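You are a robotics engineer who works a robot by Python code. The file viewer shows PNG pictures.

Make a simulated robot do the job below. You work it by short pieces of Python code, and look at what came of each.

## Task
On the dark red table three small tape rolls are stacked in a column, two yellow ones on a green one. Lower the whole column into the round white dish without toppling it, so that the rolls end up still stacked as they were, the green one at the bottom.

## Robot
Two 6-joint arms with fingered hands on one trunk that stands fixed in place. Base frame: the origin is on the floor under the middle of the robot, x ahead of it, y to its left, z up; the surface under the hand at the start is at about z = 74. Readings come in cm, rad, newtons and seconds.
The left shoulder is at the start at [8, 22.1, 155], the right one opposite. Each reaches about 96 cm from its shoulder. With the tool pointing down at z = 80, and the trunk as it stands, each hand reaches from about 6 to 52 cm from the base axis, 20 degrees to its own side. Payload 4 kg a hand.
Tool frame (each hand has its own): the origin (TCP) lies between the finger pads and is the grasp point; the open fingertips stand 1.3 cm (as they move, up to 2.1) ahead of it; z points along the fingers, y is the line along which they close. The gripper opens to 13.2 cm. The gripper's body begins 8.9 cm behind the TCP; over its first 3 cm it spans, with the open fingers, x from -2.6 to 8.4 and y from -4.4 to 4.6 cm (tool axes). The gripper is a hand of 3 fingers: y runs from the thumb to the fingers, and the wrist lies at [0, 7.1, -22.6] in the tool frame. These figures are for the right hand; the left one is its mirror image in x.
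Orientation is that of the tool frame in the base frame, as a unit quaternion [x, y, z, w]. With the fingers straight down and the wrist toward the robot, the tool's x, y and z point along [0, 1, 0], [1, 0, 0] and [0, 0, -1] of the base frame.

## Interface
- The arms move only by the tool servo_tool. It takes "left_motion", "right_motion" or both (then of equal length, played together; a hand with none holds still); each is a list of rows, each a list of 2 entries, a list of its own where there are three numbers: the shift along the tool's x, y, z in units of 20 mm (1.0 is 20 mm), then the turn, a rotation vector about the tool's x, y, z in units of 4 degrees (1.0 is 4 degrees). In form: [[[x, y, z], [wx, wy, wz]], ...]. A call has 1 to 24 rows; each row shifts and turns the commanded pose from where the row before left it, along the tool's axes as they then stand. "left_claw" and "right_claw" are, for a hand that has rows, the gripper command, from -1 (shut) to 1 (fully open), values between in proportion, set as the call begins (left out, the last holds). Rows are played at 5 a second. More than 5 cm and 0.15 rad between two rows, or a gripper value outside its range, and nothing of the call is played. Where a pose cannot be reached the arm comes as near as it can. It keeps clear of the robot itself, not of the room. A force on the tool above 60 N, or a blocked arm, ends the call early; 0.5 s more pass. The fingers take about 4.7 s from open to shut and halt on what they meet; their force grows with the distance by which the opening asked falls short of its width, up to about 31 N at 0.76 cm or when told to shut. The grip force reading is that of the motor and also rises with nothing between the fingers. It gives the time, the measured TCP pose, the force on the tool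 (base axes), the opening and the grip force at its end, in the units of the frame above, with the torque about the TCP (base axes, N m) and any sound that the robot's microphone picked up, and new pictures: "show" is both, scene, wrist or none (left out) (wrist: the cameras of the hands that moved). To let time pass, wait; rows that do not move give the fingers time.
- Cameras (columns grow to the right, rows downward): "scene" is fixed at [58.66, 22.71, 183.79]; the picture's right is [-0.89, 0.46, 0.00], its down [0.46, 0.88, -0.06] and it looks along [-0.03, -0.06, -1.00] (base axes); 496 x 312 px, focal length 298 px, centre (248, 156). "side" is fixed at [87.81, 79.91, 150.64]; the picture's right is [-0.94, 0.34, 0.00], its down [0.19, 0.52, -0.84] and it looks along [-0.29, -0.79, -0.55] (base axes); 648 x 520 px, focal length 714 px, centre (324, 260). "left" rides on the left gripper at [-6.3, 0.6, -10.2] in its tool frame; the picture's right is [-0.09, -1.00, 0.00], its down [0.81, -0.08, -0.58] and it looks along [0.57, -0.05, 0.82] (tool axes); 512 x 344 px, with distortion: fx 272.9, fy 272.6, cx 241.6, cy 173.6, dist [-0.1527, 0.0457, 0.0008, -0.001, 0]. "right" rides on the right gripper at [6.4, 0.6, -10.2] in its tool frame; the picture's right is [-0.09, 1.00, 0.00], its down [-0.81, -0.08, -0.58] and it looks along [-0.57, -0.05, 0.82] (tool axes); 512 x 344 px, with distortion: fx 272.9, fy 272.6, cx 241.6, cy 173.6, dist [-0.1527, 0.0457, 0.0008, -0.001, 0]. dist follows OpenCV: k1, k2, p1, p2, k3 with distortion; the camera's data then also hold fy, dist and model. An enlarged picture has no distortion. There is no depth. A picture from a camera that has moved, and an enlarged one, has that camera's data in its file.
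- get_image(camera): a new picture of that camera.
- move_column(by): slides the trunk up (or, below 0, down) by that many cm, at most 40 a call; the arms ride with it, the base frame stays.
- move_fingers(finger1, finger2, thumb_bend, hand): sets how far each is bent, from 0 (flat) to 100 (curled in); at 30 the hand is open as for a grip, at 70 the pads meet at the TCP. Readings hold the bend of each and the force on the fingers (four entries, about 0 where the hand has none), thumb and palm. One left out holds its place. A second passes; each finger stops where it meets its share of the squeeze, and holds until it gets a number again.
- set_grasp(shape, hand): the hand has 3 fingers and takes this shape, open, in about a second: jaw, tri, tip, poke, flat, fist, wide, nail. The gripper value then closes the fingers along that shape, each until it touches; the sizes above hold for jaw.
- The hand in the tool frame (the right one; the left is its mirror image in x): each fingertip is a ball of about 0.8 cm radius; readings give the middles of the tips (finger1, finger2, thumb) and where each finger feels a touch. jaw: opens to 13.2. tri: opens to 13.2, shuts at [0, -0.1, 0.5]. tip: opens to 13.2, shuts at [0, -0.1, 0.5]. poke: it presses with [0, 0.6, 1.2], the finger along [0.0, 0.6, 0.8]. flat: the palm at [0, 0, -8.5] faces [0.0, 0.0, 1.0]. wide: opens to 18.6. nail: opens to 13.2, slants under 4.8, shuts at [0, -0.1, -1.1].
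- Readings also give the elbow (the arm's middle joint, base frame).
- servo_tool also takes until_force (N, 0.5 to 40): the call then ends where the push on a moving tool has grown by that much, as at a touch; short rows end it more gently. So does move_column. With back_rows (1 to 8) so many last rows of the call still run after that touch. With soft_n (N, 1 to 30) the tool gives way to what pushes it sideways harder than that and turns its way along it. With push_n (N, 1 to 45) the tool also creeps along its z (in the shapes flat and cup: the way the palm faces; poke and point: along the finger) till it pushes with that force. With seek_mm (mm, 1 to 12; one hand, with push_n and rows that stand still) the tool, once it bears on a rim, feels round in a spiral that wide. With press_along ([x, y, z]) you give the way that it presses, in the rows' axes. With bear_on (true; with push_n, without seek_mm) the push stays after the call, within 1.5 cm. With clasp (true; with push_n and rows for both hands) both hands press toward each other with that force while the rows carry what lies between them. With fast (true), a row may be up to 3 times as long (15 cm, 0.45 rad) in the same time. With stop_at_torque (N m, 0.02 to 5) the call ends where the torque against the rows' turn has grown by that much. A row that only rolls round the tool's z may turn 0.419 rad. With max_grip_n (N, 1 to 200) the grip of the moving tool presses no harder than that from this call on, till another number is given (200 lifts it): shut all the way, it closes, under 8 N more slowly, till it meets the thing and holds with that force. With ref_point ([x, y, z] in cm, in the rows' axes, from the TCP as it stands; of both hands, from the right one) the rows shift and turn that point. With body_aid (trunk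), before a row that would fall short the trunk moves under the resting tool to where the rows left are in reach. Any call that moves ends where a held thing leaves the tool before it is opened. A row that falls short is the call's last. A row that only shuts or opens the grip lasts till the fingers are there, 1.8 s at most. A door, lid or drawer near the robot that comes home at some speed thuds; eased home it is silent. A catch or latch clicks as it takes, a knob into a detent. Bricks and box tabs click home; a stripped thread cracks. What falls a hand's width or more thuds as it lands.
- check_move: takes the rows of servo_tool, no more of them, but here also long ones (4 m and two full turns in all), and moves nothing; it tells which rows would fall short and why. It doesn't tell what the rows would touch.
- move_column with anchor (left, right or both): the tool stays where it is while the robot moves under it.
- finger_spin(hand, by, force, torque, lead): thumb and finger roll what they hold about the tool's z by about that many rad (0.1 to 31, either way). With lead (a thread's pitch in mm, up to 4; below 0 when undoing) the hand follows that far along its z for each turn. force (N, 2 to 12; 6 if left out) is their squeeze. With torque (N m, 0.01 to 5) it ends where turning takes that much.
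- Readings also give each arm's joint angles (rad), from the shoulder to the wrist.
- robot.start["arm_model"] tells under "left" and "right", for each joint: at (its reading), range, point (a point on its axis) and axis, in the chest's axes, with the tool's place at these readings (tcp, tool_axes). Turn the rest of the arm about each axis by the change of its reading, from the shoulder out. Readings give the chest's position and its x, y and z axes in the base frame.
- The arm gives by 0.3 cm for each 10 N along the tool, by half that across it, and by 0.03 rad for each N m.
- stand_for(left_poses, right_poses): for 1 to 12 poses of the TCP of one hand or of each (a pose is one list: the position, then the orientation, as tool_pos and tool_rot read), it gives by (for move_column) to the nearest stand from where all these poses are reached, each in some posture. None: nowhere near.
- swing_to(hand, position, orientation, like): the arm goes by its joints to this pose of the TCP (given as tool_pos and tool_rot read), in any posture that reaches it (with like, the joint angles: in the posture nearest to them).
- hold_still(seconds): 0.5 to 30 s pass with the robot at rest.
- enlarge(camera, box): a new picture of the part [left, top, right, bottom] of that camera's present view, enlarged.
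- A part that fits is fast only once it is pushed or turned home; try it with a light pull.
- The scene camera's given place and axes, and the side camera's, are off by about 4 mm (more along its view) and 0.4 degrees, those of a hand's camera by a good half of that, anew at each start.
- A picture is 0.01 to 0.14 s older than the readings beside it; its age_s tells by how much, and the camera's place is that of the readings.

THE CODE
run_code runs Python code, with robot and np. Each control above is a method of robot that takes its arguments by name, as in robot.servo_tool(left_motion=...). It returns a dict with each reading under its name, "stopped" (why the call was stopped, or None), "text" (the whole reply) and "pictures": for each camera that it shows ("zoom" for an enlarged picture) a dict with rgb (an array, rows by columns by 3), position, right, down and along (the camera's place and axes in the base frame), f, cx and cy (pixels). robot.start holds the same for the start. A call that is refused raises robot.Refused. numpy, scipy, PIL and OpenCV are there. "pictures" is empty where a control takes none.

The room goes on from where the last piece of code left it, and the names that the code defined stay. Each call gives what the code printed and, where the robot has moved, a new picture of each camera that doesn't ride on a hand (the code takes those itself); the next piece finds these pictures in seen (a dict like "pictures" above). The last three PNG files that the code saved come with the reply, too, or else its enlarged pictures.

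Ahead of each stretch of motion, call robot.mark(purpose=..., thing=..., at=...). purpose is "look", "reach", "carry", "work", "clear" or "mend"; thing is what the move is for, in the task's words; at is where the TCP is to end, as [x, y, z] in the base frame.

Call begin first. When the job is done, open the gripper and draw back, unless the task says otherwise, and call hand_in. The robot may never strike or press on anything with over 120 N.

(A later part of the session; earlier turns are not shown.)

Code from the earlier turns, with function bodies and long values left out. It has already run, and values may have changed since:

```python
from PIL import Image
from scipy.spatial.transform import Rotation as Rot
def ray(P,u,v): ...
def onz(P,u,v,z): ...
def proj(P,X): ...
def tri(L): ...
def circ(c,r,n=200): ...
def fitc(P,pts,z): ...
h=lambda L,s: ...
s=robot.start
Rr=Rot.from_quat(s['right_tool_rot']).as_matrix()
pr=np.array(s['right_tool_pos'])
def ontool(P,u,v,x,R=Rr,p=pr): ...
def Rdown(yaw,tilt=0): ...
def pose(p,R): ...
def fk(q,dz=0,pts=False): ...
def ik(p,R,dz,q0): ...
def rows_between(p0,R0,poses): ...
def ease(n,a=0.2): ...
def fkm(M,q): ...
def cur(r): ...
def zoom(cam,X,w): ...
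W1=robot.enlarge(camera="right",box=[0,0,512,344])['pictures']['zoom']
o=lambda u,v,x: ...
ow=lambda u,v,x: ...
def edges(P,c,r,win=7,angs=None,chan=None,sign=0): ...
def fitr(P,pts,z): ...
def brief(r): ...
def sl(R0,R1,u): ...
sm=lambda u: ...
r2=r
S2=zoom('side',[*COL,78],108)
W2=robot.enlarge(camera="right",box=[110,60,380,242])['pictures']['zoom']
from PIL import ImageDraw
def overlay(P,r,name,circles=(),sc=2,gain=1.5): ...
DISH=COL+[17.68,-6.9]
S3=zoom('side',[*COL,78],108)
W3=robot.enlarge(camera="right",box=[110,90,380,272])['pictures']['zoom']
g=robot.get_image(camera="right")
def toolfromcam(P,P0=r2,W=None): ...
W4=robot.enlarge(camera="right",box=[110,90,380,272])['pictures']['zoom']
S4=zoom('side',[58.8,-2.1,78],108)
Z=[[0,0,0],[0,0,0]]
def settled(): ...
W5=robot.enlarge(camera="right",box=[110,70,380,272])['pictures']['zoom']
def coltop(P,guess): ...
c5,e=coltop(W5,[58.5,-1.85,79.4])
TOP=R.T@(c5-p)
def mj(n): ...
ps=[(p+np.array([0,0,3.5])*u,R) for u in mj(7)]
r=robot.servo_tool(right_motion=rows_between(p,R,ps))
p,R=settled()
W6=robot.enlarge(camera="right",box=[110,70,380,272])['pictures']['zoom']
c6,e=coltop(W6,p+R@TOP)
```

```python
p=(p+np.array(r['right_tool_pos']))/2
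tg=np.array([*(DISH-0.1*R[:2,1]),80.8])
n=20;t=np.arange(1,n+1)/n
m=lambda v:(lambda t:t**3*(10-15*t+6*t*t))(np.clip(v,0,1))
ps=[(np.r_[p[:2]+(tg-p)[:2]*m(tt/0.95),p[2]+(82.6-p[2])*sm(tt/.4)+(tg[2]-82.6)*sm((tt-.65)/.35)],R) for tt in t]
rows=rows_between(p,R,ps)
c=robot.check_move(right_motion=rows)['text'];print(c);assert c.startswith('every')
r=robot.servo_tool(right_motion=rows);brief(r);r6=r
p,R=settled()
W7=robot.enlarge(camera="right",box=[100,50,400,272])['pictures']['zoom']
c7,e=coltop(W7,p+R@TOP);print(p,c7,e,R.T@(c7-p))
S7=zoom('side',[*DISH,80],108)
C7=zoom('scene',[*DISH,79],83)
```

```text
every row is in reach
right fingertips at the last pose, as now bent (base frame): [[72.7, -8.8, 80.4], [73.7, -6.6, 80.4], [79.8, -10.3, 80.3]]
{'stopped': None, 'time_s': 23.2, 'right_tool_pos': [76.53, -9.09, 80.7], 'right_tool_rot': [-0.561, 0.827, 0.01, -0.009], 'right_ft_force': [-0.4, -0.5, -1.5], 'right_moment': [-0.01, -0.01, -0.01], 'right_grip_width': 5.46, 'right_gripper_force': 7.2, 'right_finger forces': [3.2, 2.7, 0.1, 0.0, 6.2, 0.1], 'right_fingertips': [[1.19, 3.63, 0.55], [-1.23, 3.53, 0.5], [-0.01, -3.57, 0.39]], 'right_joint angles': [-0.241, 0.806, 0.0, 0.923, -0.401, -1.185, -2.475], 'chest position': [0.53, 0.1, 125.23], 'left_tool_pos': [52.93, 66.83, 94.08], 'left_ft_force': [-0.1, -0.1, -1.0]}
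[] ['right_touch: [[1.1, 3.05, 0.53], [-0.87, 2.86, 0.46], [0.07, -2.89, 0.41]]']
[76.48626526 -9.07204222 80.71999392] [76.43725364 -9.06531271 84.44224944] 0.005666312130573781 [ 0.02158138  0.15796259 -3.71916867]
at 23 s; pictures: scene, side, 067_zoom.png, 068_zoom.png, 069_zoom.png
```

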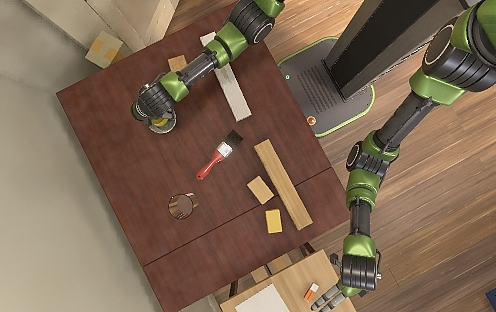

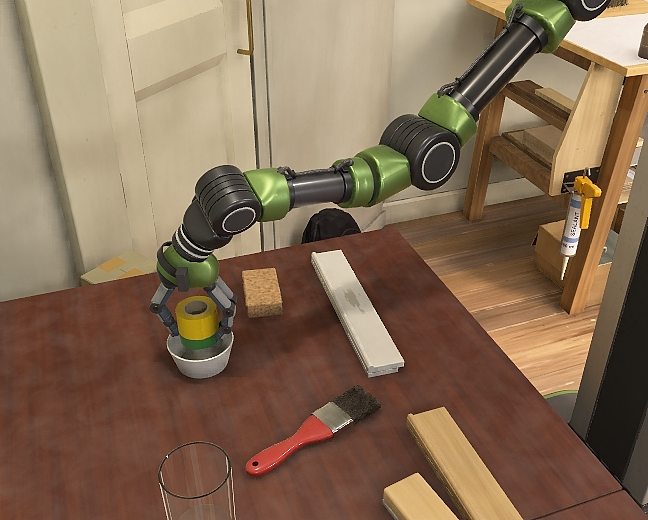

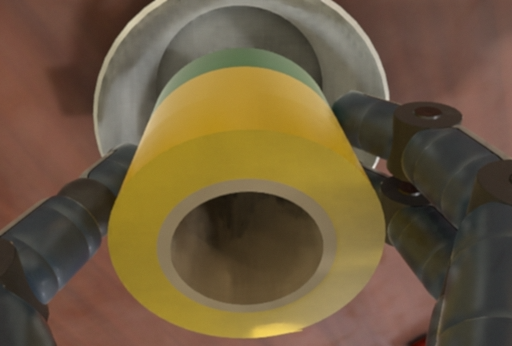

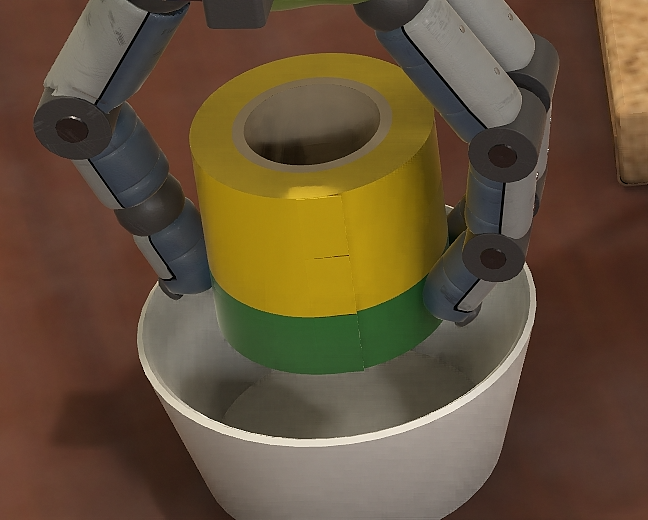

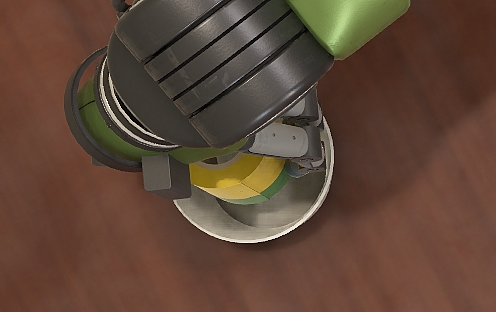

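```python
W8=robot.enlarge(camera="right",box=[120,20,380,195])['pictures']['zoom']
a0=np.arctan2(R[1,0],R[0,0])
for z in (78.0,78.2,78.4):
    e=edges(W8,[*DISH,z],5.23,win=7,sign=-1,angs=a0+np.radians(np.r_[np.arange(-65,66,4)]));print('rim',z,fitr(W8,e,z))
for z in (84.2,84.32,84.44):
    e=edges(S7,[76.25,-9.25,z],1.74,win=8,sign=1);print('side top',z,fitr(S7,e,z))
o=lambda u,v,x:ontool(S7,u,v,x,R,p+np.array([-.22,-.2,-.12]))
print('f2 tip',o(453,292,-1.2),'dip',o(494,258,-2.15),'nail',o(478,316,-1.2),o(460,325,-1.2))
print('th tip',o(188,265,0),'dip',o(150,203,0),'nail',o(158,284,0),o(175,299,0))
```

```text
rim 78.0 (array([76.49103629, -8.71777222,  5.32854952]), np.float64(0.0019950482948578596))
rim 78.2 (array([76.45334558, -8.81089708,  5.24793375]), np.float64(0.0031819324813779915))
rim 78.4 (array([76.41320523, -8.90487937,  5.1652202 ]), np.float64(0.002252052743188848))
side top 84.2 (array([76.27704795, -9.45787704,  1.73775142]), np.float64(0.009051451866989857))
side top 84.32 (array([76.2965018 , -9.30042233,  1.73623308]), np.float64(0.00874235374891541))
side top 84.44 (array([76.31628474, -9.1390018 ,  1.73254669]), np.float64(0.00863800602082243))
f2 tip [-1.2   3.4   0.86] dip [-2.15  4.81 -1.04] nail [-1.2   3.97  1.67] [-1.2   3.46  1.97]
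th tip [-0.   -3.81  0.89] dip [ 0.   -4.51 -1.19] nail [ 0.   -4.71  1.52] [ 0.   -4.33  2.04]
at 23 s; pictures: 071_zoom.png
```

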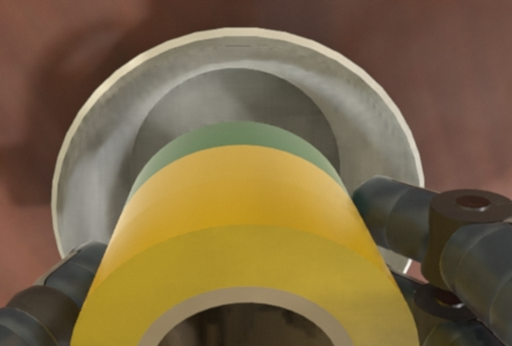

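```python
d=np.array([-0.02,0.2,78.62-p[2]])
ps=[(p+np.r_[d[:2]*sm(u/.6),d[2]*u],R) for u in mj(8)]
r=robot.servo_tool(right_motion=rows_between(p,R,ps),until_force=2.5);brief(r);r7=r
p,R=settled()
W9=robot.enlarge(camera="right",box=[100,50,400,272])['pictures']['zoom']
c9,e=coltop(W9,p+R@TOP);print(p,c9,e,R.T@(c9-p))
e=edges(W9,[76.45,-8.83,78.24],5.23,win=7,sign=-1,angs=a0+np.radians(np.r_[np.arange(-65,66,4)]));print('rim',fitr(W9,e,78.24))
S9=zoom('side',[*DISH,79],108)
C9=zoom('scene',[*DISH,79],83)
```

```text
{'stopped': None, 'time_s': 25.2, 'right_tool_pos': [76.58, -8.88, 78.78], 'right_tool_rot': [-0.561, 0.827, 0.01, -0.009], 'right_ft_force': [-0.4, -1.0, -0.3], 'right_moment': [-0.02, -0.04, 0.01], 'right_grip_width': 5.45, 'right_gripper_force': 7.2, 'right_finger forces': [3.5, 2.9, 0.0, 0.1, 6.8, 0.0], 'right_fingertips': [[1.19, 3.63, 0.55], [-1.23, 3.53, 0.5], [-0.01, -3.57, 0.39]], 'right_joint angles': [-0.244, 0.81, 0.0, 0.862, -0.414, -1.133, -2.445], 'chest position': [0.51, 0.1, 125.23], 'left_tool_pos': [52.92, 66.84, 94.09], 'left_ft_force': [-0.7, 1.0, -0.5]}
[] ['right_touch: [[1.16, 2.96, 0.48], [-0.88, 2.88, 0.51], [0.07, -2.97, 0.45]]']
[76.46506488 -8.89643694 78.68534573] [76.40822604 -8.88905945 82.40756306] 0.0055823598761817195 [ 0.02082592  0.16218198 -3.71906577]
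rim (array([76.37463735, -8.9495416 ,  5.18783705]), np.float64(0.0030043985130654427))
at 25 s; pictures: scene, side, 074_zoom.png, 075_zoom.png, 076_zoom.png
```

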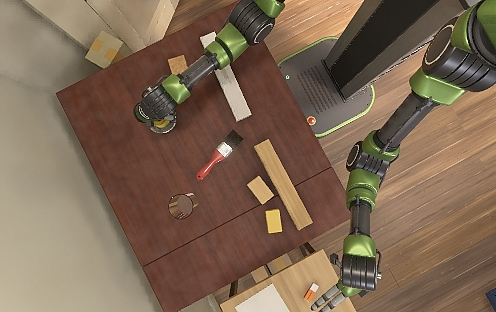

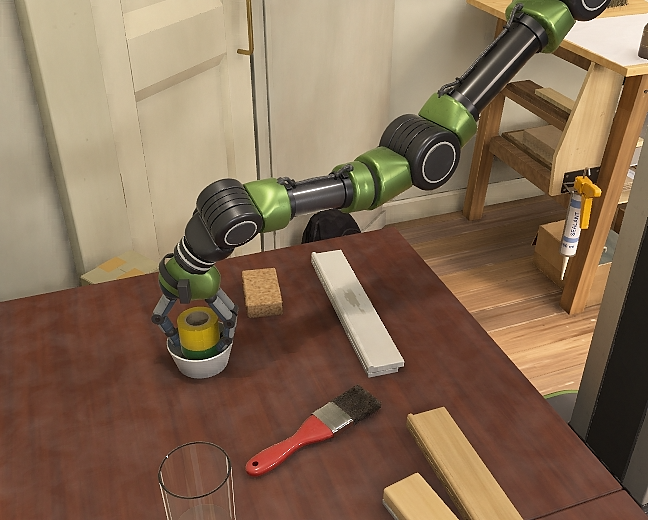

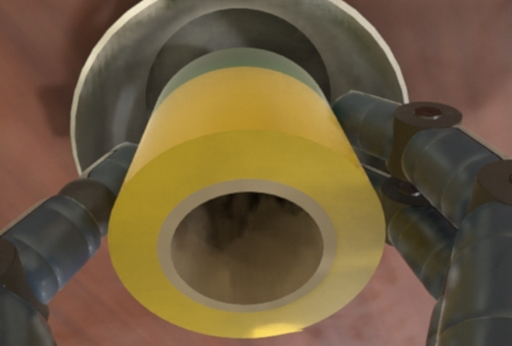

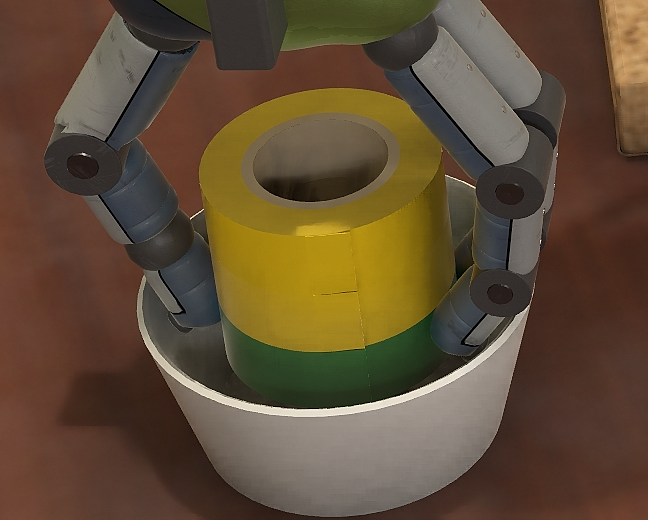

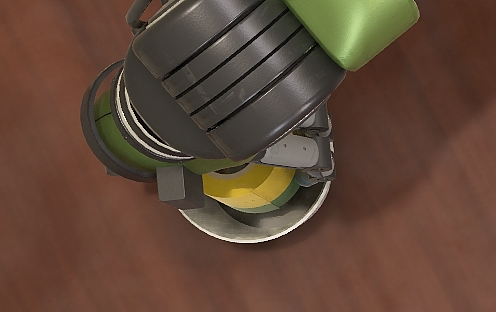

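```python
e=edges(S9,[76.26,-9.13,82.28],1.74,win=8,sign=1);ct=fitr(S9,e,82.28)[0];print('col',ct)
e=edges(S9,[76.26,-9.13,78.1],5.23,win=3,sign=-1,angs=np.radians(np.arange(0,140,4)));print('rim',fitr(S9,e,78.1))
S10=robot.enlarge(camera="side",box=[162,312,240,374])['pictures']['zoom']
Rv=Rdown(158.3);O=np.array([ct[0],ct[1],78.1]);D=np.array([76.26,-9.13,78.1])
im=Image.fromarray(np.clip(S10['rgb']*1.7,0,255).astype('uint8')).resize((1296,1040),Image.LANCZOS);dr=ImageDraw.Draw(im)
Dl=Rv.T@(D-O);print(Dl)
for x,sg in ((0,-1),(-1.2,1),(1.2,1)):
    pts=[O+Rv@np.array([x,Dl[1]+sg*np.sqrt((5.05-.32*dd)**2-(x-Dl[0])**2),dd]) for dd in (0,1,2)]
    dr.line([tuple(q) for q in proj(S10,np.array(pts))*2],fill=(255,0,0),width=2)
im.save('a.png');print('px/cm',2*S10['f']/((O-S10['position'])@S10['along']))
```

```text
col [76.30321767 -9.16173028  1.74014512]
rim (array([76.27536514, -9.13067728,  5.22073409]), np.float64(0.0029662169149080597))
[-0.01350204  0.05188712  0.        ]
px/cm 104.97790373678704
at 25 s; pictures: a.png
```

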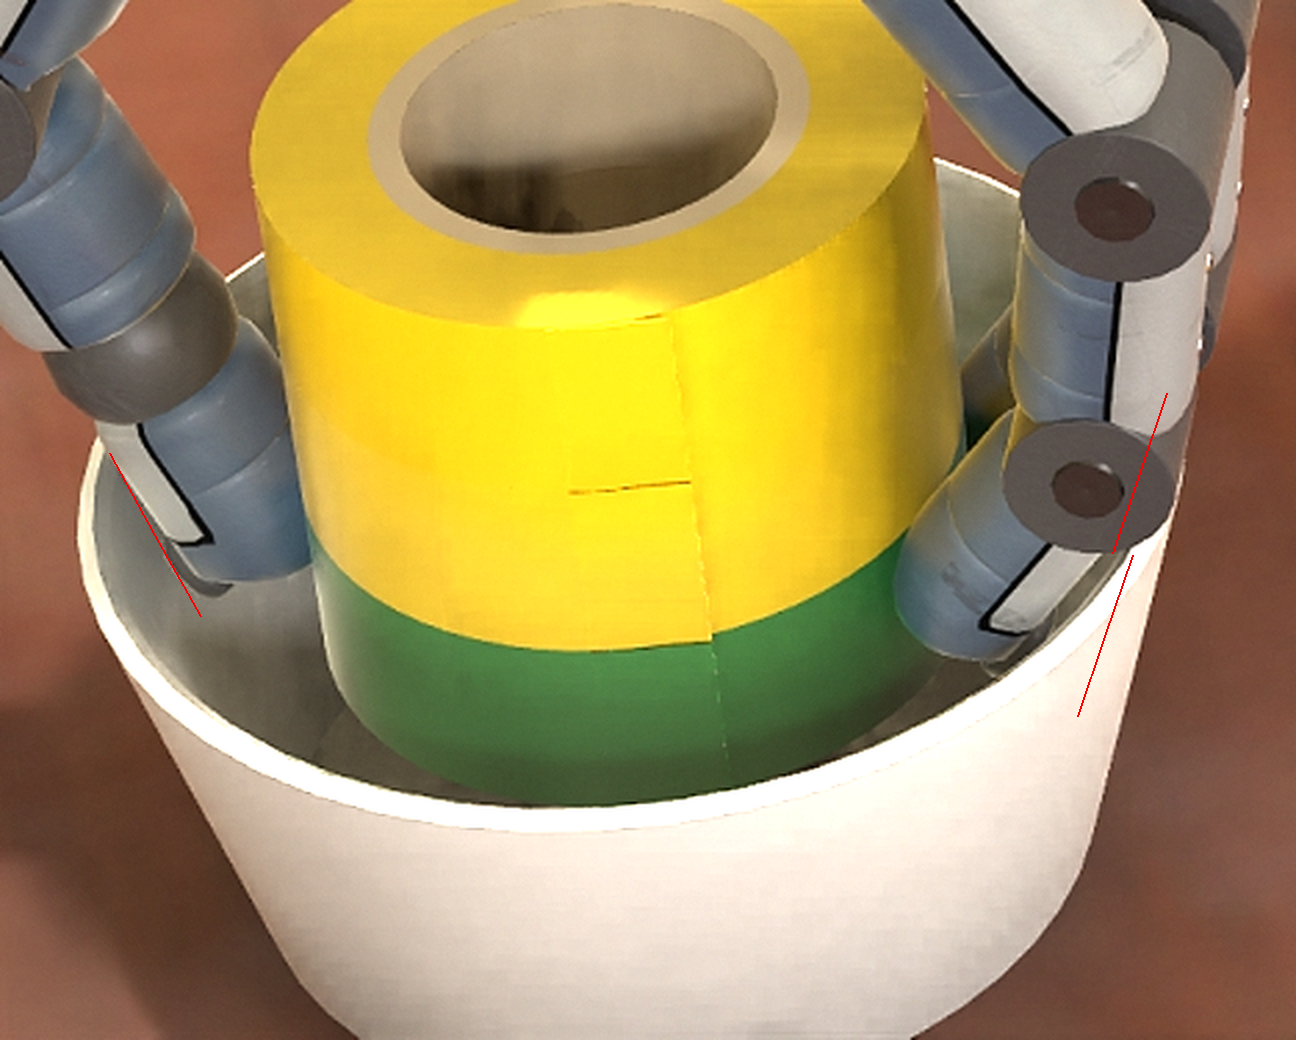

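```python
robot.mark(purpose="clear",thing="column of tape rolls",at=[70.0,-12.0,93.0])
r=robot.servo_tool(right_motion=[Z]*4,right_claw=2*6.17/13.2-1);brief(r);r8=r
p,R=settled()
W10=robot.enlarge(camera="right",box=[100,20,400,242])['pictures']['zoom']
S11=zoom('side',[*DISH,79],108)
C11=zoom('scene',[*DISH,79],83)
```

```text
{'stopped': None, 'time_s': 27.8, 'right_tool_pos': [76.56, -8.88, 79.0], 'right_tool_rot': [-0.562, 0.827, 0.011, -0.009], 'right_ft_force': [-0.4, 0.0, 4.2], 'right_moment': [0.04, 0.01, 0.06], 'right_grip_width': 5.93, 'right_gripper_force': 0.0, 'right_finger forces': [4.1, 4.9, 0.0, 0.0, 8.7, 0.1], 'right_fingertips': [[1.19, 3.81, 0.49], [-1.26, 3.7, 0.49], [0.02, -3.72, 0.29]], 'right_joint angles': [-0.244, 0.81, 0.0, 0.864, -0.414, -1.134, -2.447], 'chest position': [0.35, 0.21, 125.22], 'left_tool_pos': [52.9, 66.84, 94.1], 'left_ft_force': [-0.4, 0.4, 0.4]}
[] ['right_touch: [[1.61, 4.56, 0.8], [-1.61, 4.39, 0.84], [-0.01, -4.79, 0.17]]']
at 28 s; pictures: scene, side, 081_zoom.png, 082_zoom.png, 083_zoom.png
```

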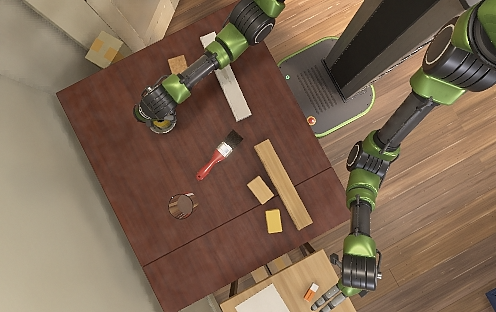

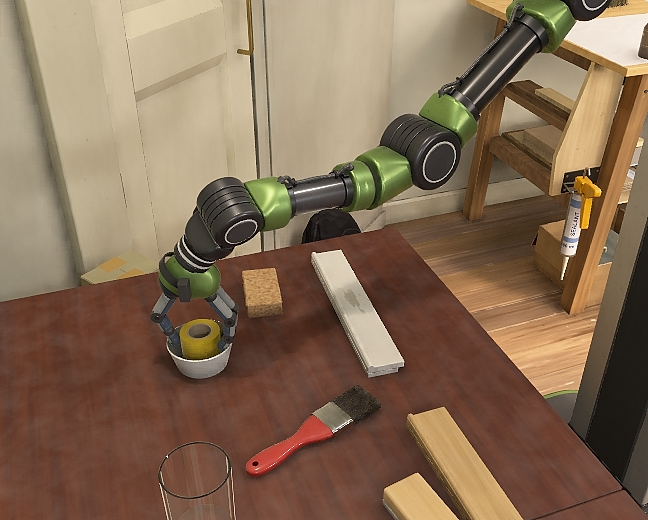

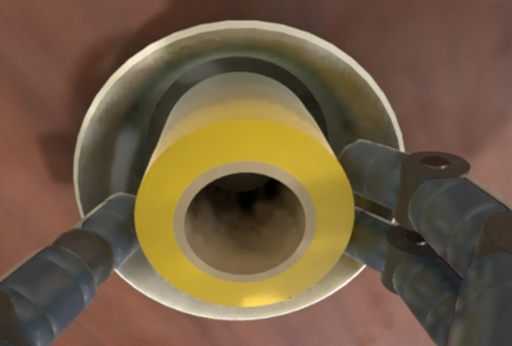

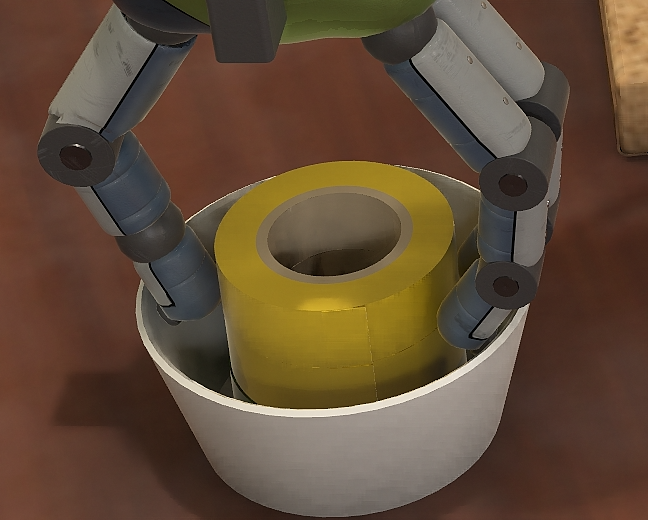

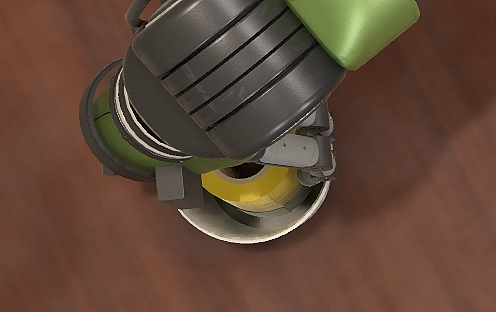

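```python
for z in (79.6,79.8,80.0,80.2,80.4):
    c0=fitc(W10,[(185,224),(306,222),(245,172),(246,275)],z)[0]
    e=edges(W10,[c0[0],c0[1],z],c0[2],win=4,sign=1);print(z,fitr(W10,e,z))
for z in (78.0,78.2,78.4):
    c0=fitc(W10,[(74,175),(404,150),(240,20),(238,320)],z)[0]
    e=edges(W10,[c0[0],c0[1],z],c0[2],win=4,sign=-1);print('rim',z,fitr(W10,e,z))
for z in (79.6,79.8,80.0):
    c0=fitc(S11,[(268,241),(402,229),(340,193),(330,278)],z)[0]
    e=edges(S11,[c0[0],c0[1],z],c0[2],win=4,sign=1);print('side',z,fitr(S11,e,z))
e=edges(S11,[76.26,-9.13,78.1],5.23,win=4,sign=-1,angs=np.radians(np.arange(0,140,4)));print('rim',fitr(S11,e,78.1))
A=robot.enlarge(camera="side",box=[162,312,240,374])['pictures']['zoom']
B=robot.enlarge(camera="right",box=[165,25,325,135])['pictures']['zoom']
for nm,P in (('a.png',A),('b.png',B),('c.png',C11)):
    Image.fromarray(np.clip(P['rgb']*1.7,0,255).astype('uint8')).resize((P['rgb'].shape[1]*2,P['rgb'].shape[0]*2),Image.LANCZOS).save(nm)
print(p)
```

```text
79.6 (array([76.34625765, -8.96362627,  1.76189423]), np.float64(0.0029672120611110575))
79.8 (array([76.29448789, -9.08229918,  1.72532735]), np.float64(0.003260335887207866))
80.0 (array([76.24373324, -9.2000671 ,  1.68791543]), np.float64(0.003152244160250839))
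80.2 (array([76.19065305, -9.31834555,  1.65054928]), np.float64(0.002853148054948851))
80.4 (array([76.13881109, -9.43679359,  1.61379829]), np.float64(0.001896833695810063))
rim 78.0 (array([76.48741742, -8.8548596 ,  5.30923248]), np.float64(0.006409922129972934))
rim 78.2 (array([76.44106929, -8.95922872,  5.2126392 ]), np.float64(0.00698427366270904))
rim 78.4 (array([76.39307454, -9.06268296,  5.11702546]), np.float64(0.004361743653702899))
side 79.6 (array([76.1485873 , -9.40129755,  1.74481058]), np.float64(0.003518381905036949))
side 79.8 (array([76.18063263, -9.15018077,  1.74010146]), np.float64(0.004113737824273933))
side 80.0 (array([76.21428126, -8.8980264 ,  1.735307  ]), np.float64(0.0026502751119876766))
rim (array([76.30599835, -9.13007926,  5.2241563 ]), np.float64(0.003230703578164018))
[76.49698356 -8.91197428 78.85418973]
at 29 s; pictures: a.png, b.png, c.png
```

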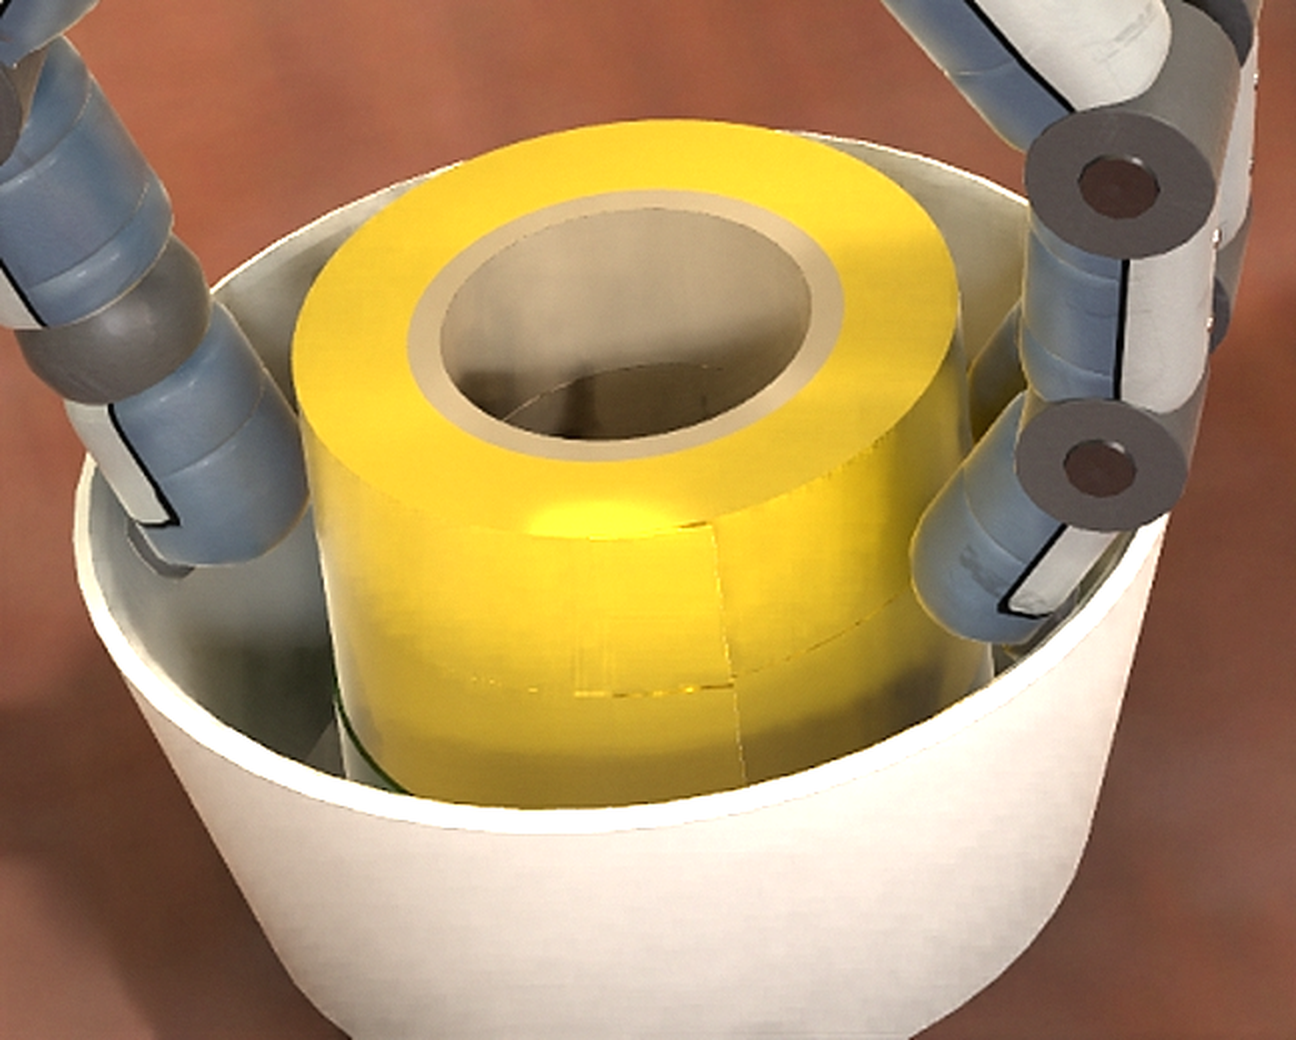

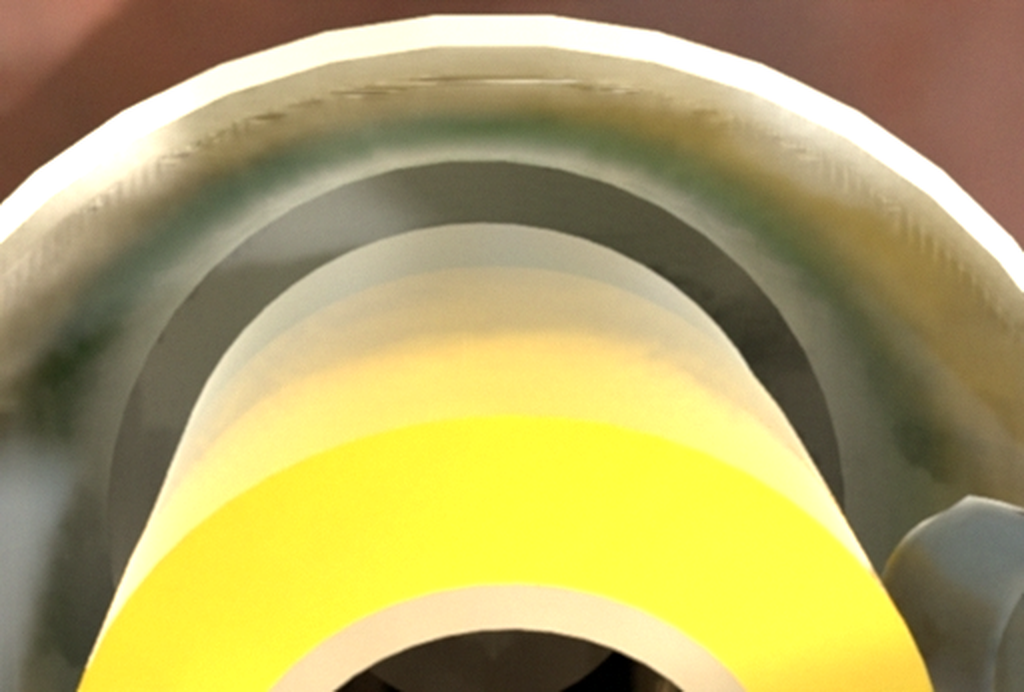

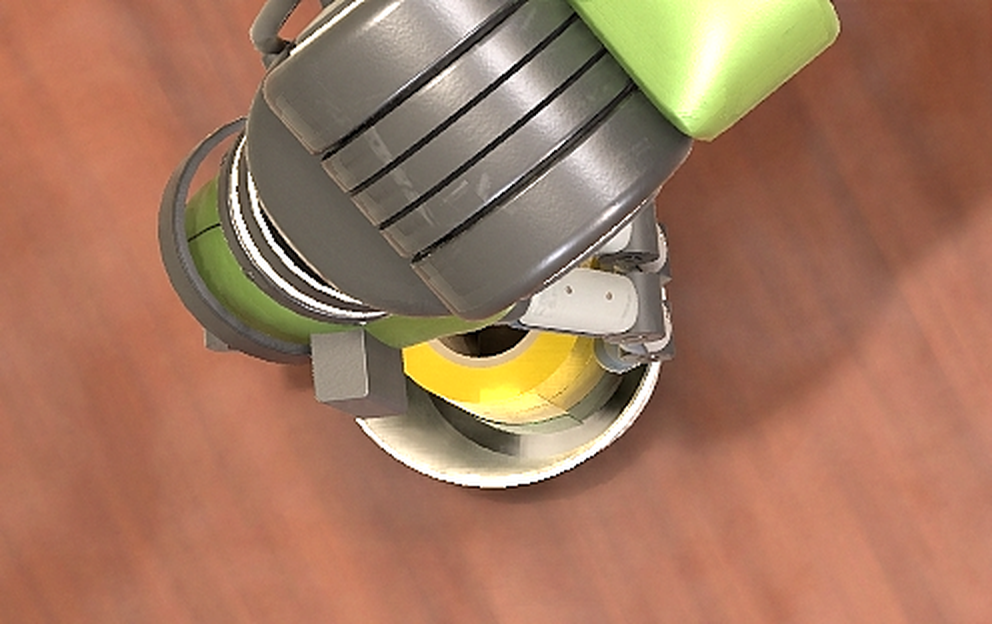

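```python
ps=[(p+np.array([-0.03,0,0.8])*u,R) for u in mj(5)]
r=robot.servo_tool(right_motion=rows_between(p,R,ps));brief(r)
p,R=settled()
if max(r['right_finger forces'])<1.0:
    tg=np.array([70.0,-12.0,93.0]);n=14;t=np.arange(1,n+1)/n
    ps=[(np.r_[p[:2]+(tg-p)[:2]*sm((tt-.35)/.65),p[2]+(tg[2]-p[2])*sm(tt*.9+.1)],R) for tt in t]
    rows=rows_between(p,R,ps)
    c=robot.check_move(right_motion=rows)['text'];print(c);assert c.startswith('every')
    r=robot.servo_tool(right_motion=rows,right_claw=1);brief(r)
S12=zoom('side',[*DISH,78],108)
C12=zoom('scene',[*DISH,79],83)
```

```text
{'stopped': None, 'time_s': 30.3, 'right_tool_pos': [76.45, -8.83, 79.55], 'right_tool_rot': [-0.562, 0.827, 0.011, -0.01], 'right_ft_force': [0.8, 0.3, -0.1], 'right_moment': [0.02, 0.0, -0.01], 'right_grip_width': 6.21, 'right_gripper_force': 7.1, 'right_finger forces': [0.2, 0.0, 0.0, 0.1, 0.0, 0.0], 'right_fingertips': [[1.17, 4.13, 0.47], [-1.2, 4.02, 0.47], [-0.06, -3.87, 0.4]], 'right_joint angles': [-0.244, 0.805, 0.0, 0.895, -0.407, -1.159, -2.459], 'chest position': [0.48, 0.18, 125.18], 'left_tool_pos': [52.96, 66.83, 94.04], 'left_ft_force': [-0.5, -0.1, 0.1]}
[] []
every row is in reach
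right fingertips at the last pose, as now bent (base frame): [[65.7, -11.5, 92.6], [66.8, -9.3, 92.6], [73.6, -13.3, 92.5]]
{'stopped': None, 'time_s': 33.5, 'right_tool_pos': [69.93, -11.87, 92.9], 'right_tool_rot': [-0.561, 0.827, 0.011, -0.009], 'right_ft_force': [-0.1, -0.2, -0.7], 'right_moment': [0.04, 0.03, 0.0], 'right_grip_width': 13.04, 'right_gripper_force': 0.2, 'right_finger forces': [0.1, 0.1, 0.0, 0.0, 0.1, 0.0], 'right_fingertips': [[1.25, 7.4, 0.52], [-1.22, 7.44, 0.52], [0.01, -7.46, 0.41]], 'right_joint angles': [-0.22, 0.698, 0.0, 1.499, -0.36, -1.611, -2.667], 'chest position': [0.46, 0.17, 125.19], 'left_tool_pos': [52.92, 66.84, 94.09], 'left_ft_force': [-0.9, -0.6, 0.0]}
[] []
at 33 s; pictures: scene, side, 091_zoom.png, 092_zoom.png
```

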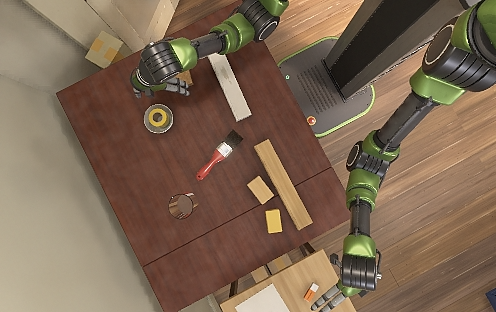

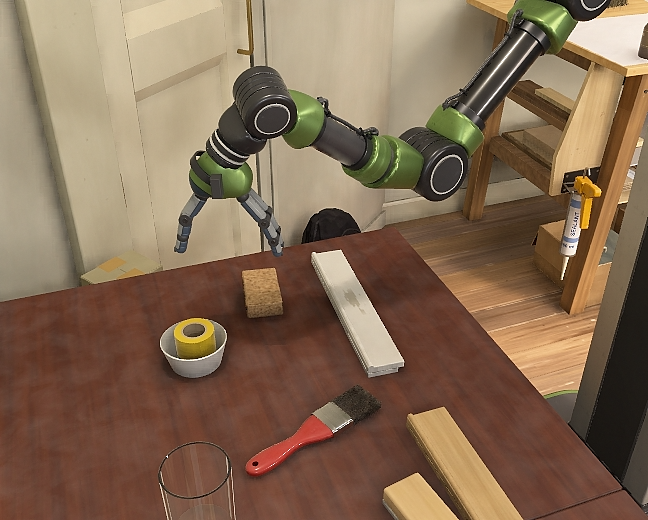

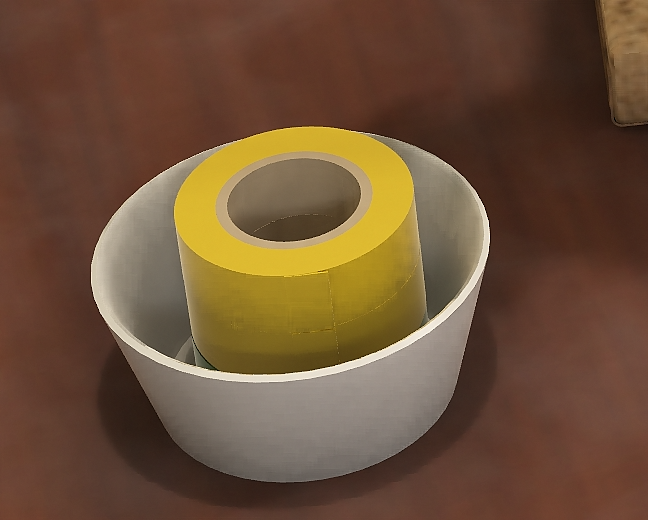

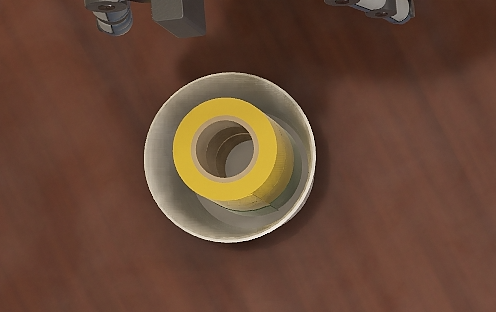

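```python
print('top',tri([(S12,294,200),(C12,224,148)]))
print('rim',tri([(S12,290,254),(C12,230,157.5)]))
print('rim now',fitc(C12,[(144,157),(316,157),(230,72),(230,243)],78.1),'was (76.82,-9.37)')
A=robot.enlarge(camera="right",box=[0,0,512,344])
B=robot.enlarge(camera="scene",box=[130,20,340,250])
```

```text
top (array([77.25897375, -9.95242268, 79.70945148]), [np.float64(0.3156226350984374), np.float64(0.3156226350984197)])
rim (array([77.52856684, -9.79445306, 78.06229088]), [np.float64(0.28068804862183183), np.float64(0.280688048621863)])
rim now (array([77.78, -9.91,  5.24]), np.float64(0.011)) was (76.82,-9.37)
at 33 s; pictures: 094_zoom.png, 095_zoom.png
```

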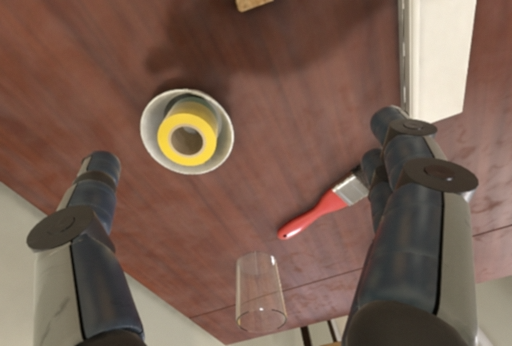

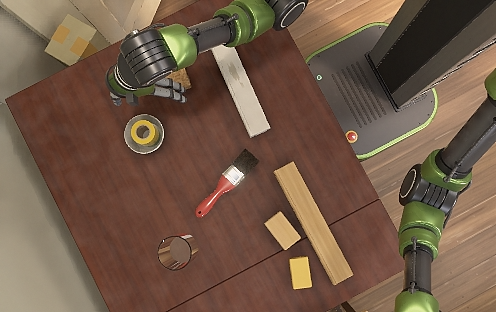

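Request:
hand_in()

```text
Handed in.
```

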